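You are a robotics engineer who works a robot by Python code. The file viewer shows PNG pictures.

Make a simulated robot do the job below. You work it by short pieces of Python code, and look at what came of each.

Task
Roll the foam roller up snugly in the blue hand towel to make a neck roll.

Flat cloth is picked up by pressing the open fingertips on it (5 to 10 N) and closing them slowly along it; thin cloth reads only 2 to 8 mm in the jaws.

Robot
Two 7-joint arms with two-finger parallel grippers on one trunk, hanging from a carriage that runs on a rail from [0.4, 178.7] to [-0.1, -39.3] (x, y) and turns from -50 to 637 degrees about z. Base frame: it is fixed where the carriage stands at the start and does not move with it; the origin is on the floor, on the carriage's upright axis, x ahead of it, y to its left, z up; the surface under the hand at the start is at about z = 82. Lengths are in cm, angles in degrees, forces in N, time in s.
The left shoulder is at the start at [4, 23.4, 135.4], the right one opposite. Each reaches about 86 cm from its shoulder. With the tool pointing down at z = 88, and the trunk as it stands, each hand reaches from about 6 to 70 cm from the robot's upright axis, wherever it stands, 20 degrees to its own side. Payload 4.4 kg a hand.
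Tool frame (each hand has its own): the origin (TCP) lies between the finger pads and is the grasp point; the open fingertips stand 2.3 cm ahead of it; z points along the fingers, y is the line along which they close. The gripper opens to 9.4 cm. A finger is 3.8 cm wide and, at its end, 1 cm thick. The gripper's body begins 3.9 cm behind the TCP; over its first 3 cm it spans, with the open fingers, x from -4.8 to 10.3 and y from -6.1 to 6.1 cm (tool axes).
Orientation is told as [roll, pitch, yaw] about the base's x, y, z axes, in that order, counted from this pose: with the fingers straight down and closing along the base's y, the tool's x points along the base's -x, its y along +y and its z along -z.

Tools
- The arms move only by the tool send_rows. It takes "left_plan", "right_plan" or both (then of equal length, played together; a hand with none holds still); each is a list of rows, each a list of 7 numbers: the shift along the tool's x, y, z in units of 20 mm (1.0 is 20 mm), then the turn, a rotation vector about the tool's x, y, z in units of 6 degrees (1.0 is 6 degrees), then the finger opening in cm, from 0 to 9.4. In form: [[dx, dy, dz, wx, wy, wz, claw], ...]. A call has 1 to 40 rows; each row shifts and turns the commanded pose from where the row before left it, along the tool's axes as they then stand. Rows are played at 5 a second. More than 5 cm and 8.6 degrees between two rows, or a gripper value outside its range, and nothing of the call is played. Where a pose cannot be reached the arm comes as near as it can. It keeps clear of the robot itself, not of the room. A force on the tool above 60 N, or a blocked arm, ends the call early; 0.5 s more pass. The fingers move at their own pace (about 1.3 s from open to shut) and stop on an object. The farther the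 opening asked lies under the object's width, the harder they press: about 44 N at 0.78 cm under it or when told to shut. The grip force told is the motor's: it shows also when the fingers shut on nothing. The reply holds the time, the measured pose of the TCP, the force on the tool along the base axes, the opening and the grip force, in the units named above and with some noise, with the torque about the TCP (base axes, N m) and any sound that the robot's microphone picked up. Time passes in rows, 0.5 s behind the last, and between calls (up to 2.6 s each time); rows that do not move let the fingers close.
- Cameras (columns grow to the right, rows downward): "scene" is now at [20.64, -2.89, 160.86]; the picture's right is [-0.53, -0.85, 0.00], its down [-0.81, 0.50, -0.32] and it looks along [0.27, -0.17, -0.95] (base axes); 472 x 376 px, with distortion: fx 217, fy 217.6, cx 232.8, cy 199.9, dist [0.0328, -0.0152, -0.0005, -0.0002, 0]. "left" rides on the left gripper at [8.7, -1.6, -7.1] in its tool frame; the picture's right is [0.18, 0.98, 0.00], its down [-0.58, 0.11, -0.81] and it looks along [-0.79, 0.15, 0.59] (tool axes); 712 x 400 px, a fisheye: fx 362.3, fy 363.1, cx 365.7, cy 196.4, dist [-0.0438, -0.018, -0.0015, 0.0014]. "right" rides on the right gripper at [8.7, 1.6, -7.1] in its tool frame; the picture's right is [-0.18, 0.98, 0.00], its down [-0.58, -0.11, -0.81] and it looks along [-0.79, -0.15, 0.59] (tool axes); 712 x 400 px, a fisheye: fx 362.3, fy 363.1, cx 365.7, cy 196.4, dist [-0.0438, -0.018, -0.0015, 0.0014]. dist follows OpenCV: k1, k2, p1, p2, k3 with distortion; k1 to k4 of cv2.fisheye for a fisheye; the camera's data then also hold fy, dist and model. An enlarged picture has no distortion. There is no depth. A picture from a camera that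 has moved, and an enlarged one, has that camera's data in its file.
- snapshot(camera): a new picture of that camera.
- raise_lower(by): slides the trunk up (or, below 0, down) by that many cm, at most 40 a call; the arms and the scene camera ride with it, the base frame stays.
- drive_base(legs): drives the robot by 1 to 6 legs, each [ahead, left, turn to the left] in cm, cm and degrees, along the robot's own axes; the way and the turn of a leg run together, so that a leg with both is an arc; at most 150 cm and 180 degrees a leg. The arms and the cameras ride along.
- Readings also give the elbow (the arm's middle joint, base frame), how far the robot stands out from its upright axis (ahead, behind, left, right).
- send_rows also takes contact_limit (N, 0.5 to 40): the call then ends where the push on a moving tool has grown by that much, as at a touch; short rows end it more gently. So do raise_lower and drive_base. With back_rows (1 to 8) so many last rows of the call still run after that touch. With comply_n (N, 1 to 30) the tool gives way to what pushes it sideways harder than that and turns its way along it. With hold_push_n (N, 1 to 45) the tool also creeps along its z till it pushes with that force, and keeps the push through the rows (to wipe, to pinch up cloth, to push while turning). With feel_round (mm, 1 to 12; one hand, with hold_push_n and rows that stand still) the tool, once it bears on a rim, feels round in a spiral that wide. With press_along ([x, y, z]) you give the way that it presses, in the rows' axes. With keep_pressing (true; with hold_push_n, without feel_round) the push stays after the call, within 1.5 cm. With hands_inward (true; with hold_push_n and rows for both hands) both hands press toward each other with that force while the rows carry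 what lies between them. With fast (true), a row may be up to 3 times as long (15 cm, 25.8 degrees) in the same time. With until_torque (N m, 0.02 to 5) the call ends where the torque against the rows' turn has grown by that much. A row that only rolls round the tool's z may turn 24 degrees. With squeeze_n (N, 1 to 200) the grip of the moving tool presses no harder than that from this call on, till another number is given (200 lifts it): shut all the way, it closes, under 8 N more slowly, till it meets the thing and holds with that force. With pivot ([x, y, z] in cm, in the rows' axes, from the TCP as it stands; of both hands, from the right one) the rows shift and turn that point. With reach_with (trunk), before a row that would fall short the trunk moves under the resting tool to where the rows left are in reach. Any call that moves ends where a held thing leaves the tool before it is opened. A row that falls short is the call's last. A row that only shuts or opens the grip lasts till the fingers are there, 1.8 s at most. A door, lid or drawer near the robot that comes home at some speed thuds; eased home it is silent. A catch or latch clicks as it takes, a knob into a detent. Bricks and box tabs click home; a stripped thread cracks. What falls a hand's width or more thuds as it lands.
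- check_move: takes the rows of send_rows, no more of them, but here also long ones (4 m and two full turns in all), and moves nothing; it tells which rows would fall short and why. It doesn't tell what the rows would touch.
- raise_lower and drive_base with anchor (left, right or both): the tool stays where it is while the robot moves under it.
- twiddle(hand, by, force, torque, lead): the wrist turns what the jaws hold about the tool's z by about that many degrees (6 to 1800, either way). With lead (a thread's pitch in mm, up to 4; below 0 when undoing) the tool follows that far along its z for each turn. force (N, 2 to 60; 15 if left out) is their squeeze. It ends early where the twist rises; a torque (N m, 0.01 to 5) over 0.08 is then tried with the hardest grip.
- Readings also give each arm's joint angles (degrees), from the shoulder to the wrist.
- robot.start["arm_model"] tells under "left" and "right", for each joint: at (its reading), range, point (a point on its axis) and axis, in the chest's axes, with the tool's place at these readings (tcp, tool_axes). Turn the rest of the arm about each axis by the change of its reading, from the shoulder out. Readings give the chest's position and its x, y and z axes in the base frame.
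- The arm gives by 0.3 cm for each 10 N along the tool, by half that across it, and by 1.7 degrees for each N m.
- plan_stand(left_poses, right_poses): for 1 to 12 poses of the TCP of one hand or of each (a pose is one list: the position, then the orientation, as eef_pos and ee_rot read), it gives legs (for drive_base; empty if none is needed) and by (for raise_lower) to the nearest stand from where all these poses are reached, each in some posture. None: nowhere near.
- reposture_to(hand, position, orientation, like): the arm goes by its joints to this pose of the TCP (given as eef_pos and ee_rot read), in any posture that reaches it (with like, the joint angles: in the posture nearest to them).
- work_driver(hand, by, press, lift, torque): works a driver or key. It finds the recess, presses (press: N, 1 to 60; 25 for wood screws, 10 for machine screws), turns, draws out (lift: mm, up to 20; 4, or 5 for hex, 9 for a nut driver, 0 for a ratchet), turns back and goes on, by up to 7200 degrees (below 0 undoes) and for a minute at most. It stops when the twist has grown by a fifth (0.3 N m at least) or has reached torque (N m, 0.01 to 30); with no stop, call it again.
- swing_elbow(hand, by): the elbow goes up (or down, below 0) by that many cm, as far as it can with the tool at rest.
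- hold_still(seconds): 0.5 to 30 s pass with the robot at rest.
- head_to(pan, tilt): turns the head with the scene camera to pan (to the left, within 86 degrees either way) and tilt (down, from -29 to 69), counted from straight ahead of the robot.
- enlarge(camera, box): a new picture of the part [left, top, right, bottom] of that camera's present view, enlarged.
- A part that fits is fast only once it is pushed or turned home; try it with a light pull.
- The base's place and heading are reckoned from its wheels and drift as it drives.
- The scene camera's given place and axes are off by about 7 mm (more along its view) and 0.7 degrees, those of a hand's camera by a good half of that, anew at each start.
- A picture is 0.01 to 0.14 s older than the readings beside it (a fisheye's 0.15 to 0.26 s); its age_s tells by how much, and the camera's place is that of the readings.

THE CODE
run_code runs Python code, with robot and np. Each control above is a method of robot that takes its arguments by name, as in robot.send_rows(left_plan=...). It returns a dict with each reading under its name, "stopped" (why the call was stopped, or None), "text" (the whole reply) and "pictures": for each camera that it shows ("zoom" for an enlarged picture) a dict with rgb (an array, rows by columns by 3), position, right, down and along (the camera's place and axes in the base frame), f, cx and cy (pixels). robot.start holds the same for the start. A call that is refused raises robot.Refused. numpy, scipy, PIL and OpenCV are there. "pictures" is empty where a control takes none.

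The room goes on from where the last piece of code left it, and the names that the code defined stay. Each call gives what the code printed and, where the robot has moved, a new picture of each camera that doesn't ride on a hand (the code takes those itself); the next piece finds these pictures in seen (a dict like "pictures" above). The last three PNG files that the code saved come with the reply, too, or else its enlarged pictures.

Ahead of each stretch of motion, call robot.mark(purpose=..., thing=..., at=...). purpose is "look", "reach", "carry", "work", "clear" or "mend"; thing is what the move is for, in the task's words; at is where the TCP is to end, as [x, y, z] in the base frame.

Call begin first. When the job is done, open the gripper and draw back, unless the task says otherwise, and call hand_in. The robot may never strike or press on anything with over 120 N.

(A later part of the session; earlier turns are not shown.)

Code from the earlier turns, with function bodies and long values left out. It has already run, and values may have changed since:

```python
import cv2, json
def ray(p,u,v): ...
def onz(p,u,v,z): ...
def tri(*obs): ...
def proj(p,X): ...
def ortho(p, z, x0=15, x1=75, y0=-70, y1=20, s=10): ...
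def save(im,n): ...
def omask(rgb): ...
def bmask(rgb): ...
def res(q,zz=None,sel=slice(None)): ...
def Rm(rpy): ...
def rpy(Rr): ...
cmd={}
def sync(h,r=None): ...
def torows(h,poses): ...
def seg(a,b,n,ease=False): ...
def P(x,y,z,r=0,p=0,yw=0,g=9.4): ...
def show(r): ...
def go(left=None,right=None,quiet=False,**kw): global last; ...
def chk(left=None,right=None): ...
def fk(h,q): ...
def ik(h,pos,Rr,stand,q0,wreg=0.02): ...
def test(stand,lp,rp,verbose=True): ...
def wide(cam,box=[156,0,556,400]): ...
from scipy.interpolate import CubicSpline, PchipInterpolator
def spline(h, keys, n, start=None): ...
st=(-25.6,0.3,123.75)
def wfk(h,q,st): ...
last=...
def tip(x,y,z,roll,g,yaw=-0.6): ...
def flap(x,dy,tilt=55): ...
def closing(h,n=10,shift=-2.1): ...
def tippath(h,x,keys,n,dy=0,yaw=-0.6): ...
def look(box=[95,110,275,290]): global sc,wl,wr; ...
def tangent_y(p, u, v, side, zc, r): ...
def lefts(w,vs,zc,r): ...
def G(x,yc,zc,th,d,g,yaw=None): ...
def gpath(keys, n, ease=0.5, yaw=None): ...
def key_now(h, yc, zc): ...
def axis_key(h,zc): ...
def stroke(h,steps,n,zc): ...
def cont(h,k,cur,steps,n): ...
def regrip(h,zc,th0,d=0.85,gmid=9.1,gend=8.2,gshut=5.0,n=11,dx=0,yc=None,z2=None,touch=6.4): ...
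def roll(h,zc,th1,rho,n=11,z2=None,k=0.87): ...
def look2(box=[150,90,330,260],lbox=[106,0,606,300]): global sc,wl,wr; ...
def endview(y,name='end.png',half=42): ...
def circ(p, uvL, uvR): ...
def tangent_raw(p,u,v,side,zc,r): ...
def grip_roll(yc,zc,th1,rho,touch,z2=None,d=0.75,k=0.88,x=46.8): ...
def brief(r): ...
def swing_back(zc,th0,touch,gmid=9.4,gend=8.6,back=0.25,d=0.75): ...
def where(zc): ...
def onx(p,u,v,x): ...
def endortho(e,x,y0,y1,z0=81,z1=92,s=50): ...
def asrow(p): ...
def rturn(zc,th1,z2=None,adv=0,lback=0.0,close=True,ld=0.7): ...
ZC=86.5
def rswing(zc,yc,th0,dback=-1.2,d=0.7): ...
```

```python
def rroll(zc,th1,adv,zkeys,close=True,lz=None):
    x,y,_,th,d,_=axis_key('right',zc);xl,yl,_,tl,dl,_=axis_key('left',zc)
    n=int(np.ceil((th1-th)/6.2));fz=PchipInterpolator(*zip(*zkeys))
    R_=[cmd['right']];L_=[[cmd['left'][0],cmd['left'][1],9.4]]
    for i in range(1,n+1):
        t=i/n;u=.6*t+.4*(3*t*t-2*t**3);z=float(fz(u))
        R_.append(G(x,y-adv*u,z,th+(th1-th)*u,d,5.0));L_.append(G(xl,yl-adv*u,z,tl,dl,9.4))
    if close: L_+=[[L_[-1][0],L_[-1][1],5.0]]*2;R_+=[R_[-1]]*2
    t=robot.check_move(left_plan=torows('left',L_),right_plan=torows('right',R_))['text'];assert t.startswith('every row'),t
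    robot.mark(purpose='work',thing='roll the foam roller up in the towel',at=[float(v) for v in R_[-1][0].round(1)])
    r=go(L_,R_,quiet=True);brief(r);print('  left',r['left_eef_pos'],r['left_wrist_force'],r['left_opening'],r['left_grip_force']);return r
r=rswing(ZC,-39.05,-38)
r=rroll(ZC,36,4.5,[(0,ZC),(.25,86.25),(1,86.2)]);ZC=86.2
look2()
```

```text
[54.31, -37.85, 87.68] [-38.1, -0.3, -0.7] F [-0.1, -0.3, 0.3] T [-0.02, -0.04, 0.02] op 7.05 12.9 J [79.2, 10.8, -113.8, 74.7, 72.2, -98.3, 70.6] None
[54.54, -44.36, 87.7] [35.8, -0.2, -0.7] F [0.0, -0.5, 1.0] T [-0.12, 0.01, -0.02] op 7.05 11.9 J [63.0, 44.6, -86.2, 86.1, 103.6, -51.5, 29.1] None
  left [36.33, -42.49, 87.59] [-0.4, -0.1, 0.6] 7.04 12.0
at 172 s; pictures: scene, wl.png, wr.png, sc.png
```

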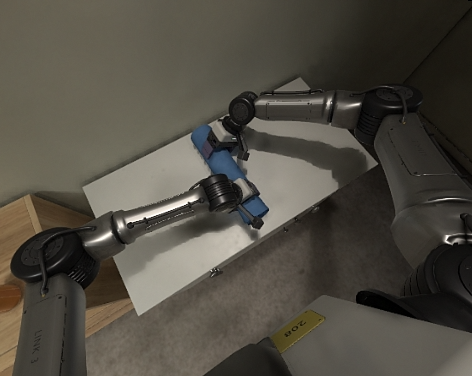

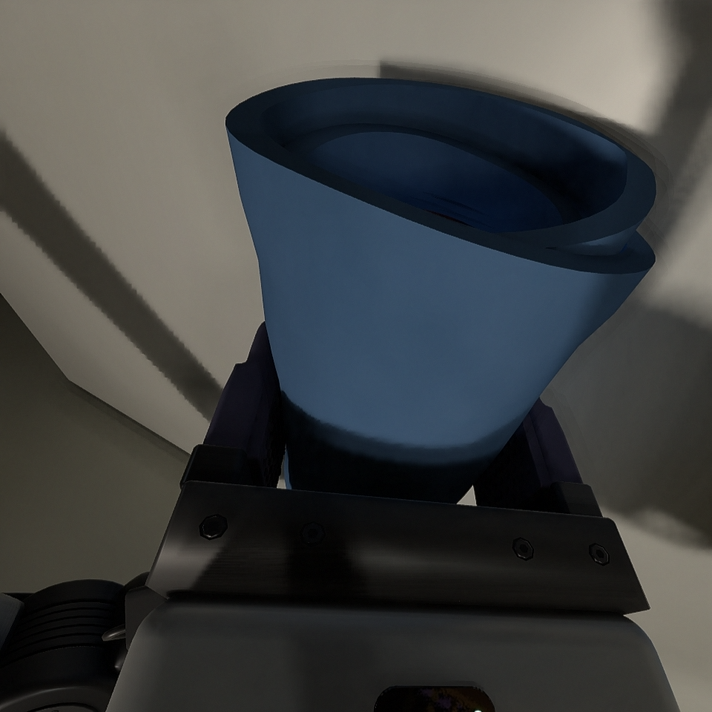

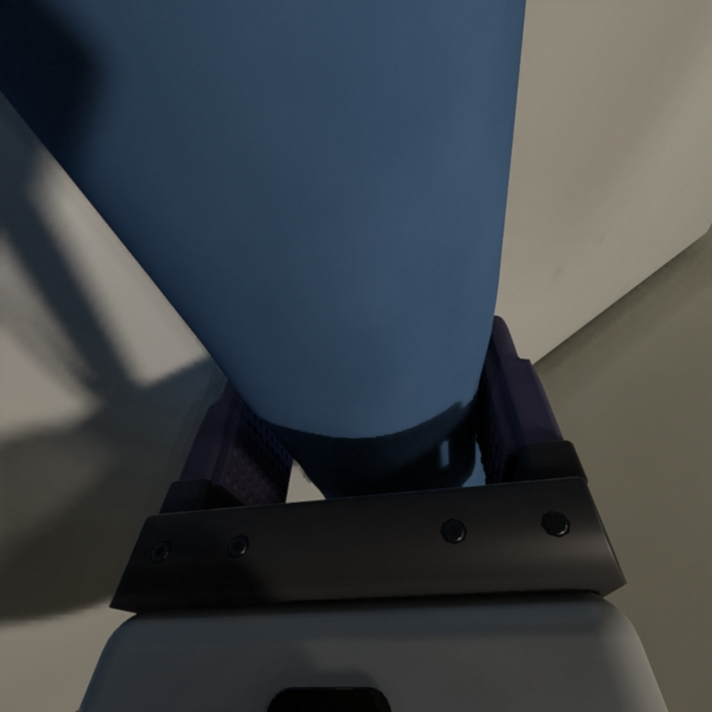

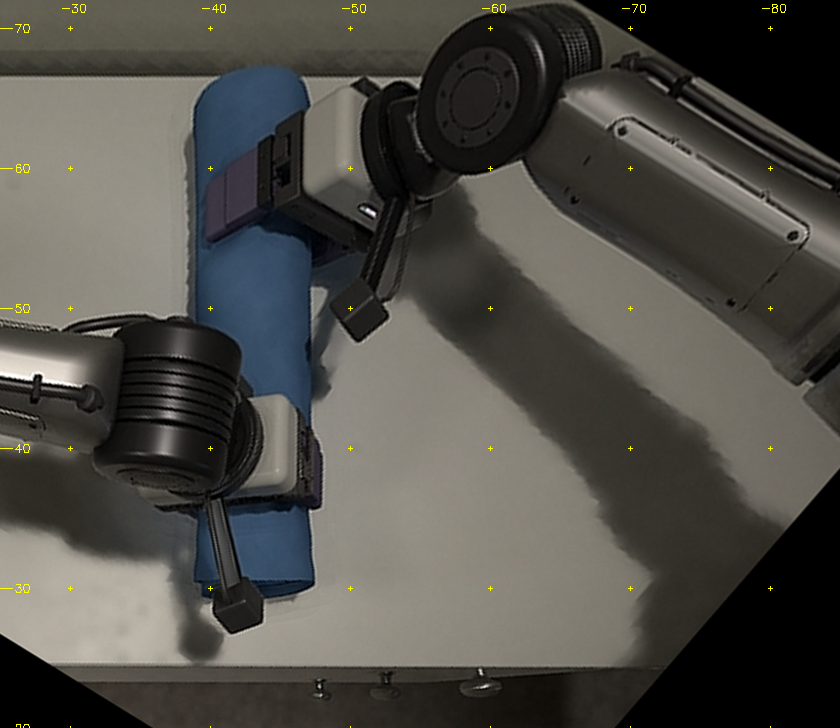

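```python
Lf=robot.snapshot(camera='left')['pictures']['left']
def camat(pose,base=Lf):
    p,Q=pose[0],pose[1];c=dict(base);c['position']=p+Q@np.array([8.7,-1.6,-7.1])
    c['right']=Q@np.array([.18,.98,0]);c['down']=Q@np.array([-.58,.11,-.81]);c['along']=Q@np.array([-.79,.15,.59]);return c
for k in [(21,-36,93,0,-18,-40),(20,-40,93,0,-18,-30),(20,-41,92,0,-22,-28),(19,-38,92,0,-22,-32)]:
    c=camat(P(*k));q,e,pts,mg=ik('left',k[:3],Rm(k[3:]),st,np.array([78,3,-118,139,42,-85,103.]))
    print(k,c['position'].round(0),proj(c,[[30,-47,86],[30,-43,82],[30,-51,90]]).round(0).tolist(),round(e,2),q.round(0),pts[3].round(0))
```

```text
(21, -36, 93, 0, -18, -40) [ 12. -30.  97.] [[303.0, 152.0], [353.0, 93.0], [258.0, 209.0]] 0.0 [  71.   -5. -109.  128.   46.  -90.   96.] [ 39.  -8. 111.]
(20, -40, 93, 0, -18, -30) [ 10. -36.  97.] [[326.0, 144.0], [383.0, 88.0], [271.0, 202.0]] 0.0 [  66.  -11. -107.  121.   47.  -97.  103.] [ 37. -12. 108.]
(20, -41, 92, 0, -22, -28) [ 10. -37.  95.] [[334.0, 141.0], [394.0, 84.0], [275.0, 200.0]] 0.0 [  64.  -13. -109.  119.   41.  -98.  105.] [ 36. -13. 107.]
(19, -38, 92, 0, -22, -32) [  9. -34.  95.] [[315.0, 152.0], [369.0, 96.0], [264.0, 207.0]] 0.0 [  66.  -10. -111.  125.   40.  -97.  105.] [ 37. -11. 108.]
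at 172 s; pictures: none, as the robot has not moved
```

```python
r=rswing(ZC,-43.5,-30)
r=rroll(ZC,25,3.6,[(0,ZC),(.55,86.15),(.8,86.03),(1,85.88)],close=False);ZC=85.88
xl,yl,_,tl,dl,_=axis_key('left',ZC)
a=spline('left',[asrow(G(xl,yl,ZC,tl,-3.2,9.4)),(30,-42.5,94.5,-14,-7,-13,9.4),(20,-40,93,0,-18,-33,9.4)],14)
t=robot.check_move(left_plan=torows('left',a))['text'];print(t)
if t.startswith('every row'):
    robot.mark(purpose='clear',thing='towel roll',at=[20,-40,93])
    r=go(left=a)
    look2();e=endview(-47,'end.png',52);save(endortho(e,30,-54,-39),'eo.png')
```

```text
[54.41, -42.71, 87.69] [-30.0, -0.3, -0.9] F [0.6, 0.2, 0.9] T [0.04, -0.02, 0.03] op 7.1 12.1 J [80.0, 20.5, -112.1, 82.0, 71.3, -91.2, 68.7] None
[54.45, -47.57, 87.49] [24.8, -0.5, -0.6] F [-0.3, -0.3, 0.5] T [-0.07, 0.07, 0.03] op 7.1 12.7 J [68.0, 46.1, -91.8, 87.7, 95.6, -55.4, 35.6] None
  left [36.26, -46.18, 87.25] [0.0, -0.1, 0.7] 9.39 0.1
every row is in reach
left [19.96, -39.9, 92.77] [-0.2, -18.0, -33.0] F [-0.5, 0.0, -0.2] T [0.0, 0.01, 0.01] op 9.39 0.1 J [79.2, -15.4, -113.8, 121.2, 52.6, -83.9, 110.4] el [38.18, -14.78, 116.0]
right [54.43, -47.61, 87.48] [24.7, -0.5, -0.6] F [0.1, 0.2, 0.4] T [-0.04, 0.07, -0.05] op 7.1 12.4 J [67.9, 46.0, -91.8, 87.6, 95.5, -55.3, 35.6] el [30.08, -73.61, 113.15]
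stopped None base [0.02, -25.45, 0.3] chest [-0.05, -25.7, 123.81] t 184.4
["left joints allow a turn about the tool's z of: [290.0, -100.0]"]
at 184 s; pictures: scene, sc.png, end.png, eo.png
```

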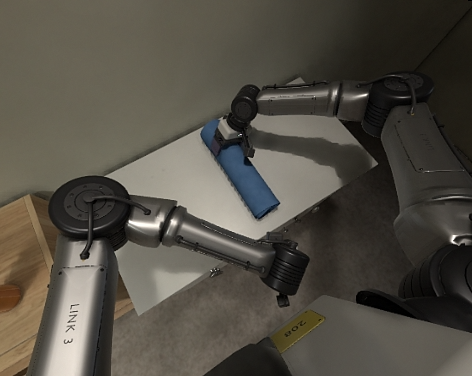

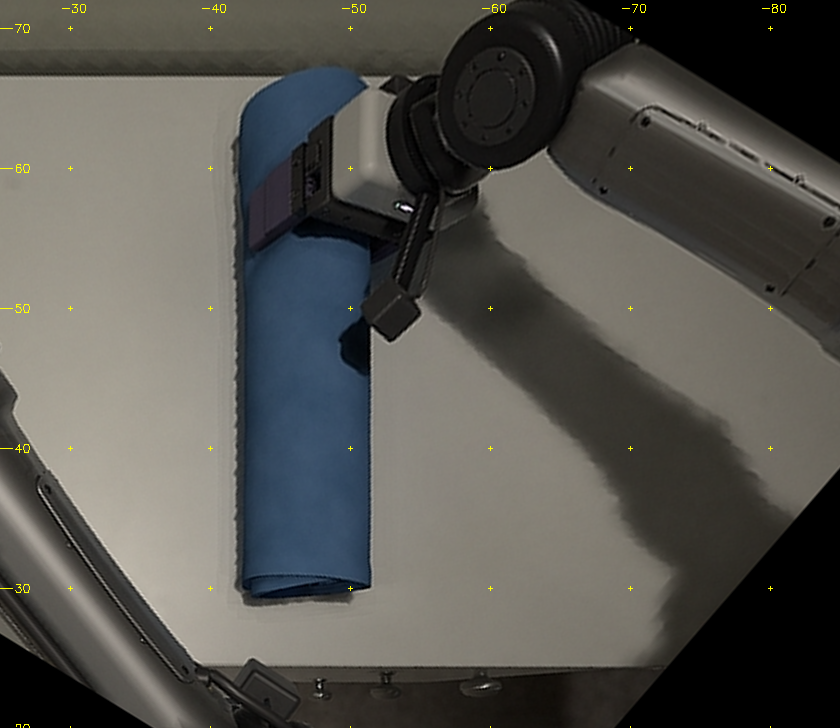

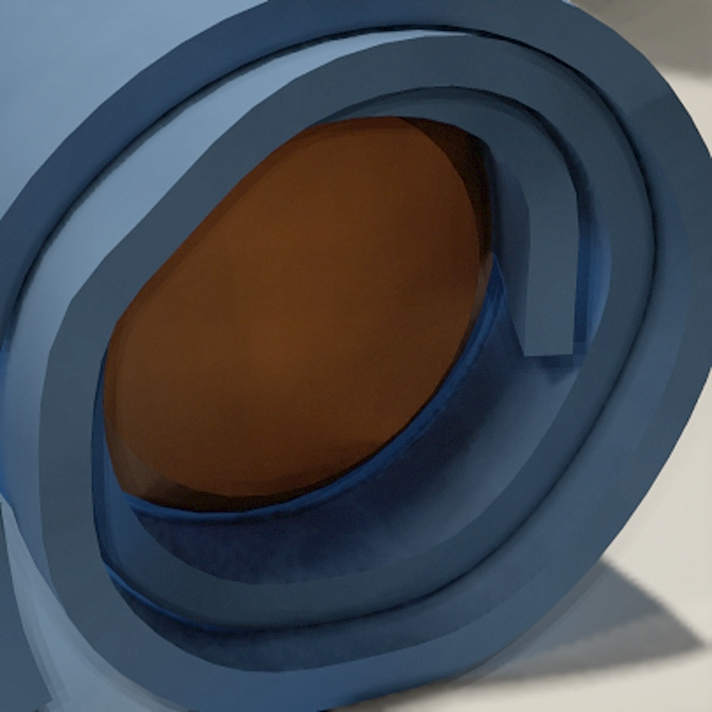

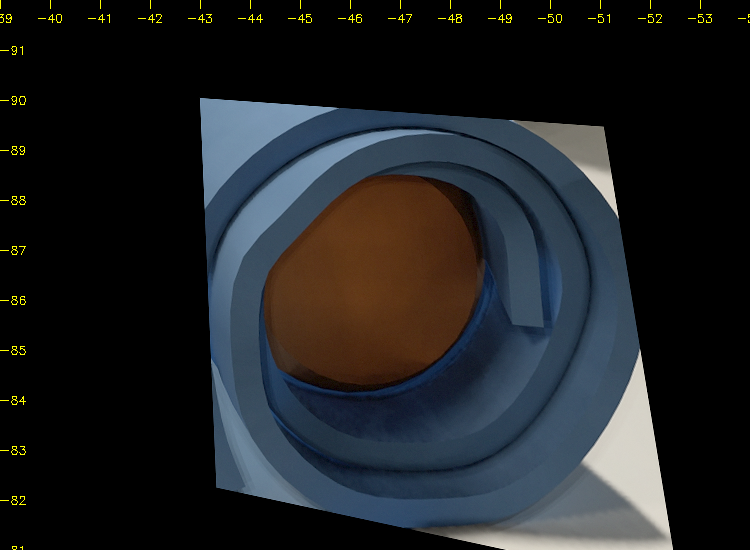

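```python
e=endview(-46.3,'end.png',95);save(endortho(e,30,-54,-39,80,92),'eo.png')
s=robot.enlarge(camera='scene',box=[185,115,300,230])['pictures']['zoom']
save(cv2.resize(s['rgb'],None,fx=1.7,fy=1.7,interpolation=cv2.INTER_CUBIC),'sc.png')
```

```text
at 184 s; pictures: end.png, eo.png, sc.png
```

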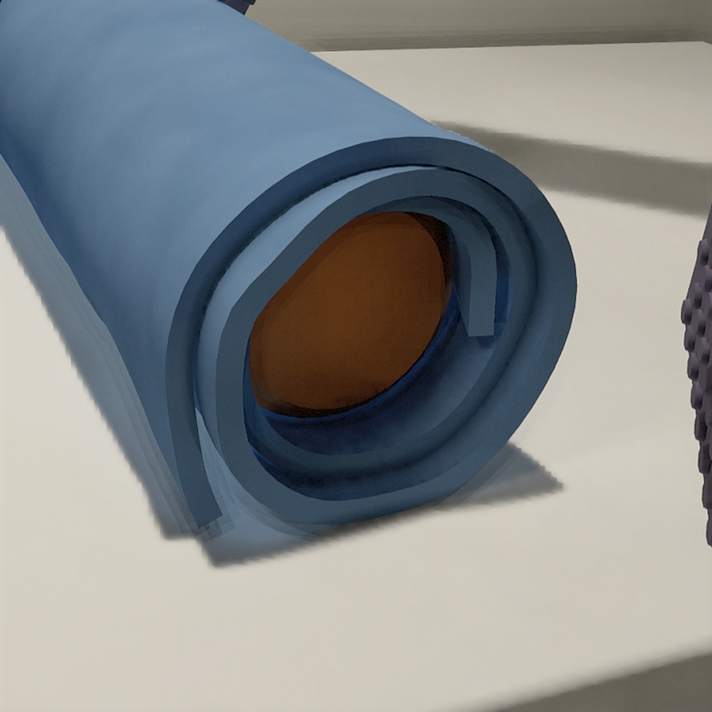

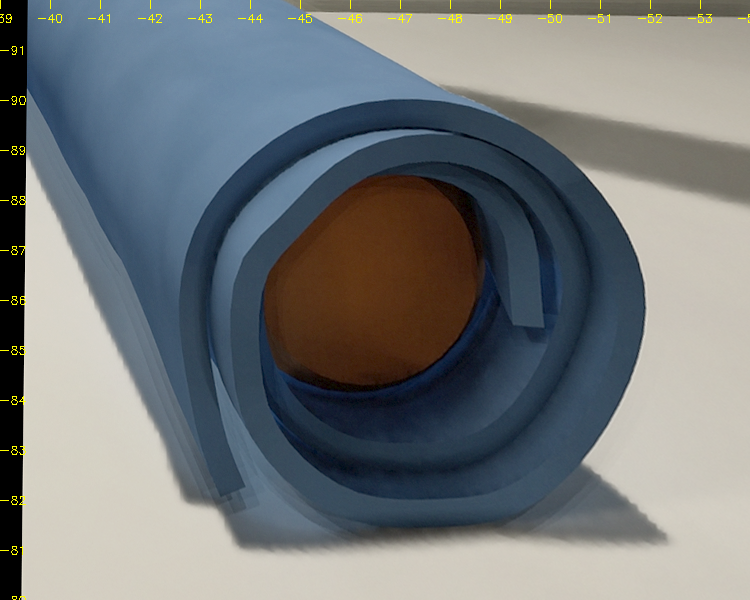

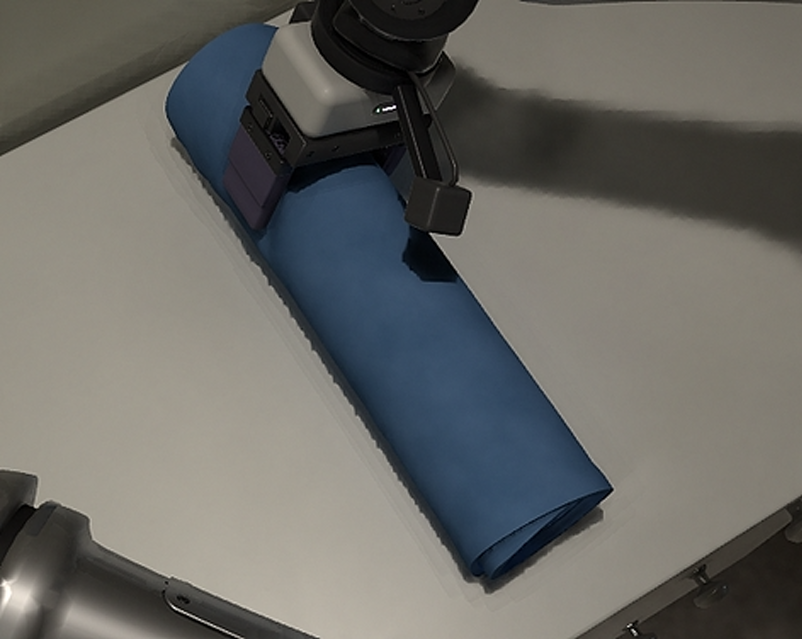

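```python
robot.mark(purpose='clear',thing='finished neck roll',at=[54.5,-52,99])
c=cmd['right']
r=go(right=[[c[0],c[1],g] for g in (7.6,8.2,8.8,9.4)],quiet=True);brief(r)
e=endview(-46.3,'end.png',95);save(endortho(e,30,-54,-39,80,92),'eo.png')
wr=wide('right',[106,0,606,300]);save(wr['rgb'],'wr.png')
```

```text
[54.43, -47.59, 87.47] [24.8, -0.2, -0.6] F [-0.9, -0.1, 0.6] T [-0.01, -0.04, -0.03] op 9.4 0.0 J [67.9, 45.9, -91.8, 87.4, 95.7, -55.5, 35.4] None
at 191 s; pictures: scene, end.png, eo.png, wr.png
```

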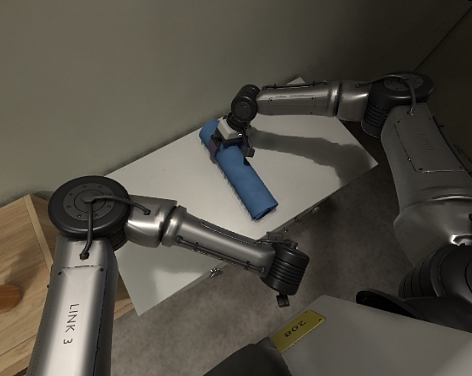

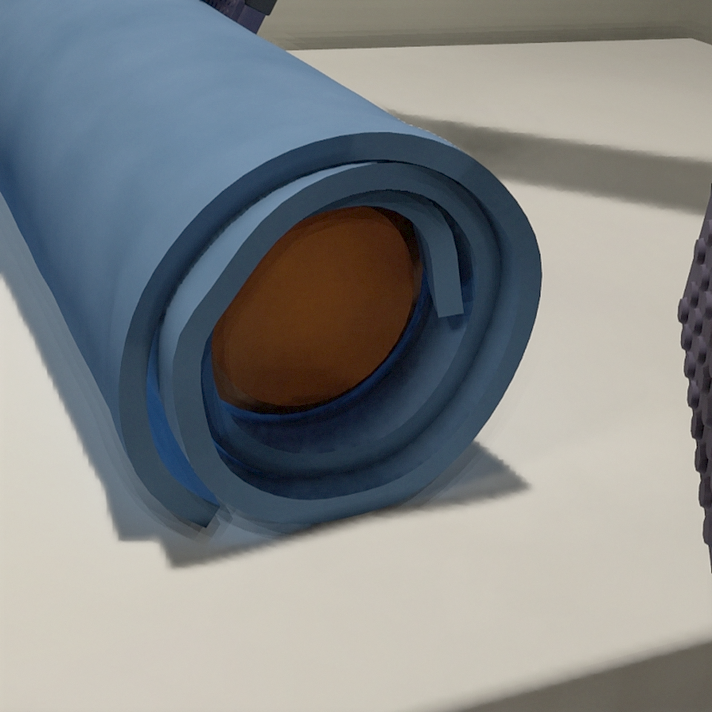

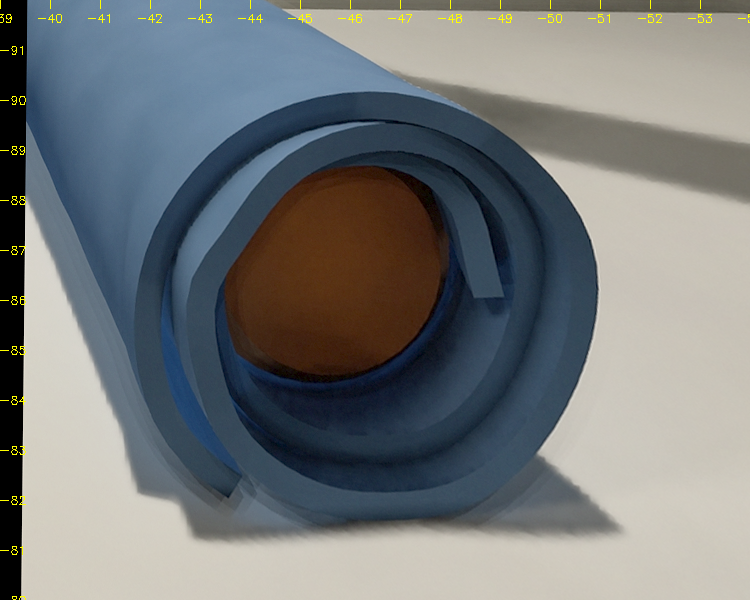

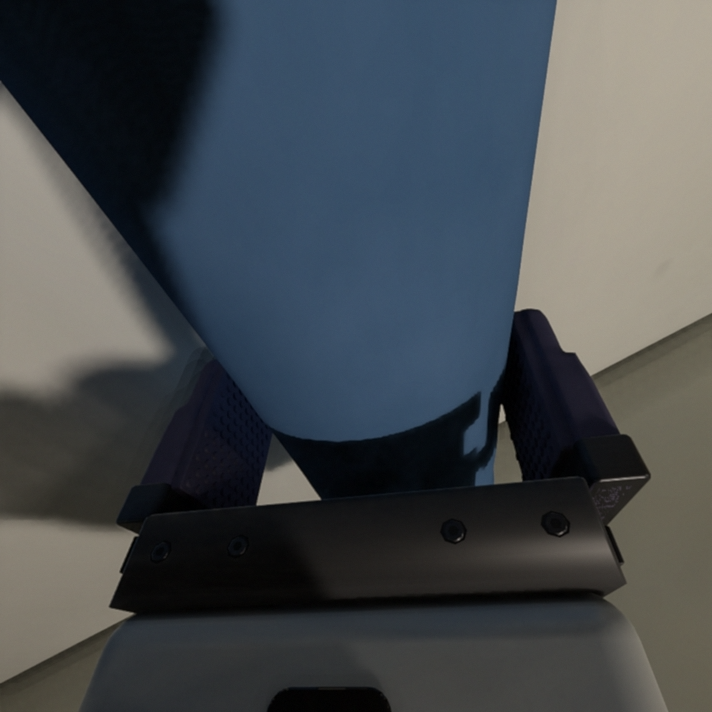

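```python
x,y,_,th,d,_=axis_key('right',ZC)
a=spline('right',[asrow(G(x,y+0.35,ZC+.15,th,-0.3,9.4)),asrow(G(x,y+0.45,ZC+.2,th,-4,9.4)),(52,-58,101,10,0,0,9.4)],14)
t=robot.check_move(right_plan=torows('right',a))['text'];print(t)
if t.startswith('every row'):
    robot.mark(purpose='clear',thing='finished neck roll',at=[52,-58,101])
    r=go(right=a,quiet=True);brief(r)
    e=endview(-46.3,'end.png',95);E1=endortho(e,30,-54,-39,80,92)
    r=robot.hold_still(seconds=5);last=r
    e=endview(-46.3,'end.png',95);E2=endortho(e,30,-54,-39,80,92);save(np.hstack([E1,E2]),'eo.png')
    s=robot.enlarge(camera='scene',box=[175,105,305,235])['pictures']['zoom']
    save(ortho(s,86,22,72,-65,-28,16),'sc.png')
```

```text
every row is in reach
[51.99, -57.85, 101.13] [9.6, -0.3, 0.1] F [0.3, 0.2, -0.3] T [-0.01, 0.0, 0.03] op 9.4 0.0 J [81.9, 59.4, -90.3, 100.5, 91.9, -77.0, 40.4] None
at 199 s; pictures: scene, end.png, eo.png, sc.png
```

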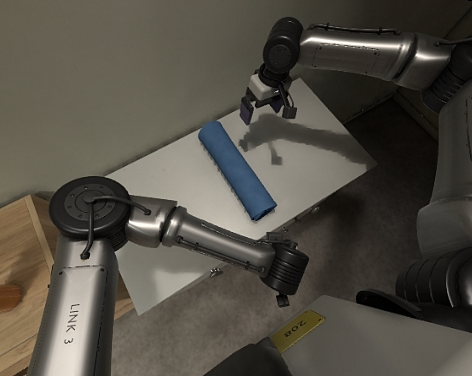

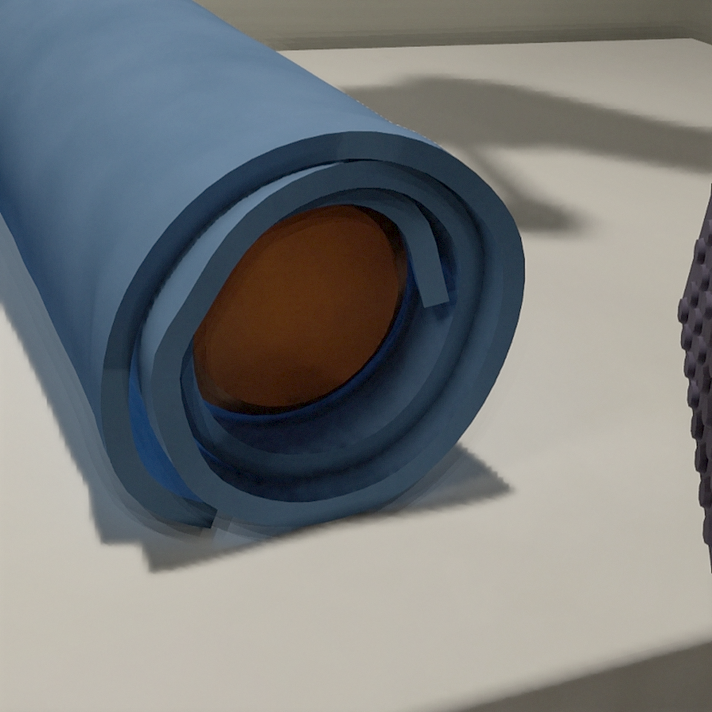

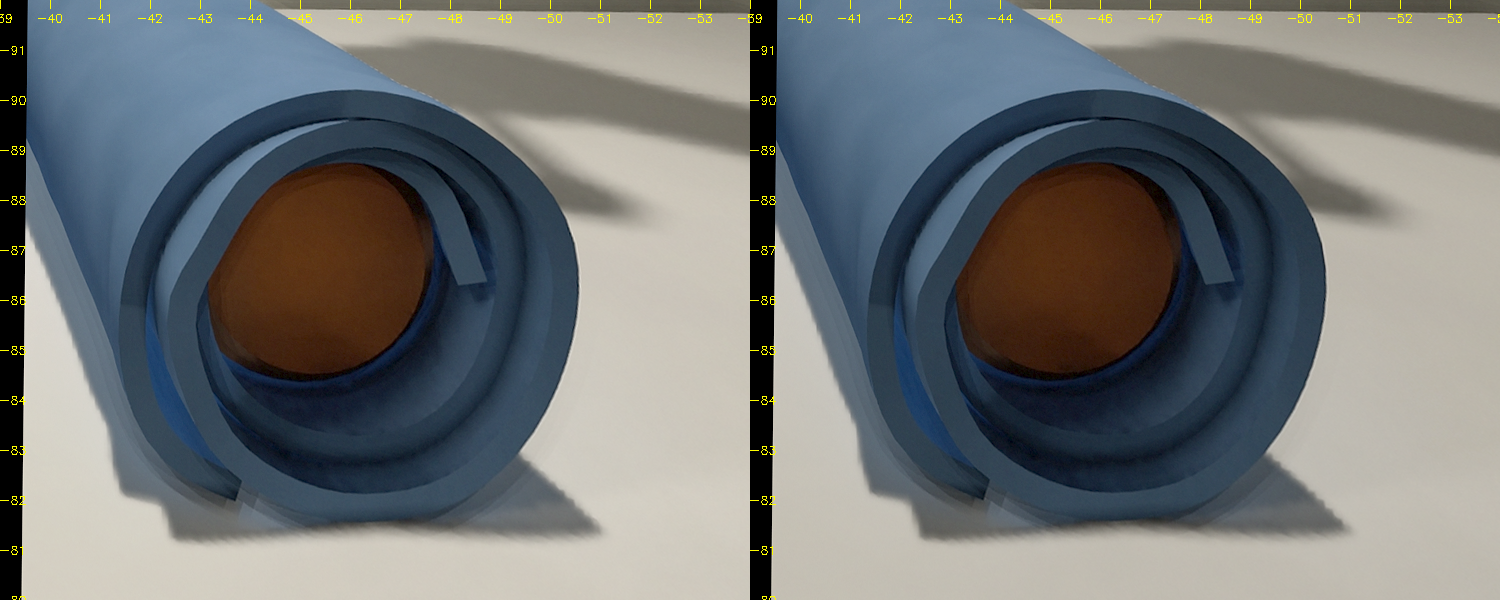

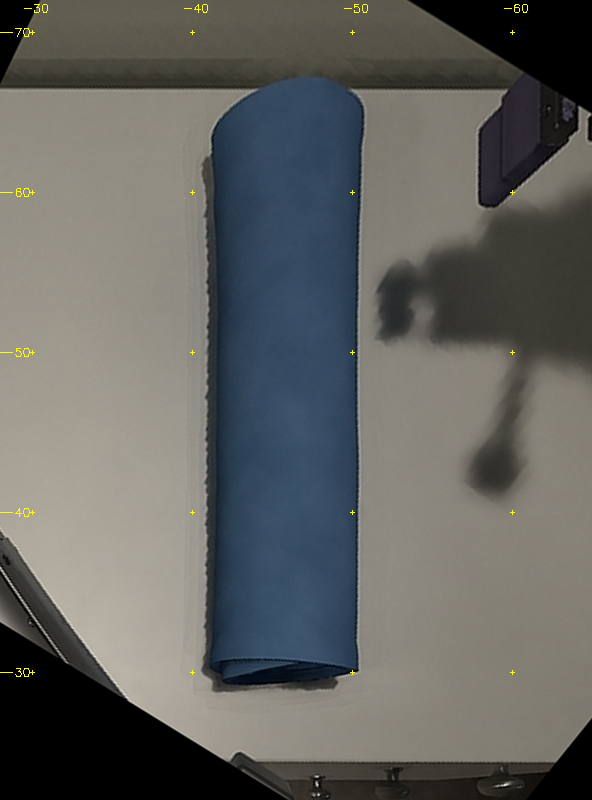

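```python
s=robot.enlarge(camera='scene',box=[0,240,110,350])['pictures']['zoom']
im=s['rgb'].copy()
for X in ([43.8,20.4,90],[43.8,20.4,95]):
    u,v=proj(s,X)[0];cv2.drawMarker(im,(int(u),int(v)),(0,255,0),cv2.MARKER_CROSS,10)
save(im,'sc.png');show(last)
```

```text
left [19.98, -39.87, 92.8] [-0.2, -18.0, -33.0] F [-0.6, 0.4, 0.3] T [0.02, -0.02, -0.03] op 9.39 0.0 J [79.0, -15.4, -114.0, 121.0, 52.4, -83.7, 110.4] el [38.37, -14.9, 116.04]
right [51.98, -57.86, 101.17] [9.8, -0.1, -0.1] F [0.0, 0.7, 0.1] T [0.02, -0.01, 0.03] op 9.4 0.1 J [81.9, 59.4, -90.3, 100.4, 92.0, -77.0, 40.4] el [25.61, -79.68, 121.04]
stopped None base [0.02, -25.45, 0.3] chest [-0.09, -25.71, 124.1] t 199.4
at 199 s; pictures: sc.png
```

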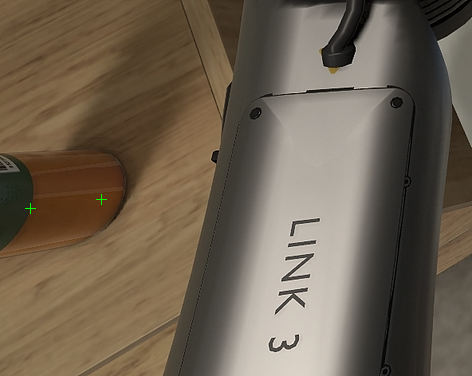

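Request:
hand_in()

```text
Handed in.
```

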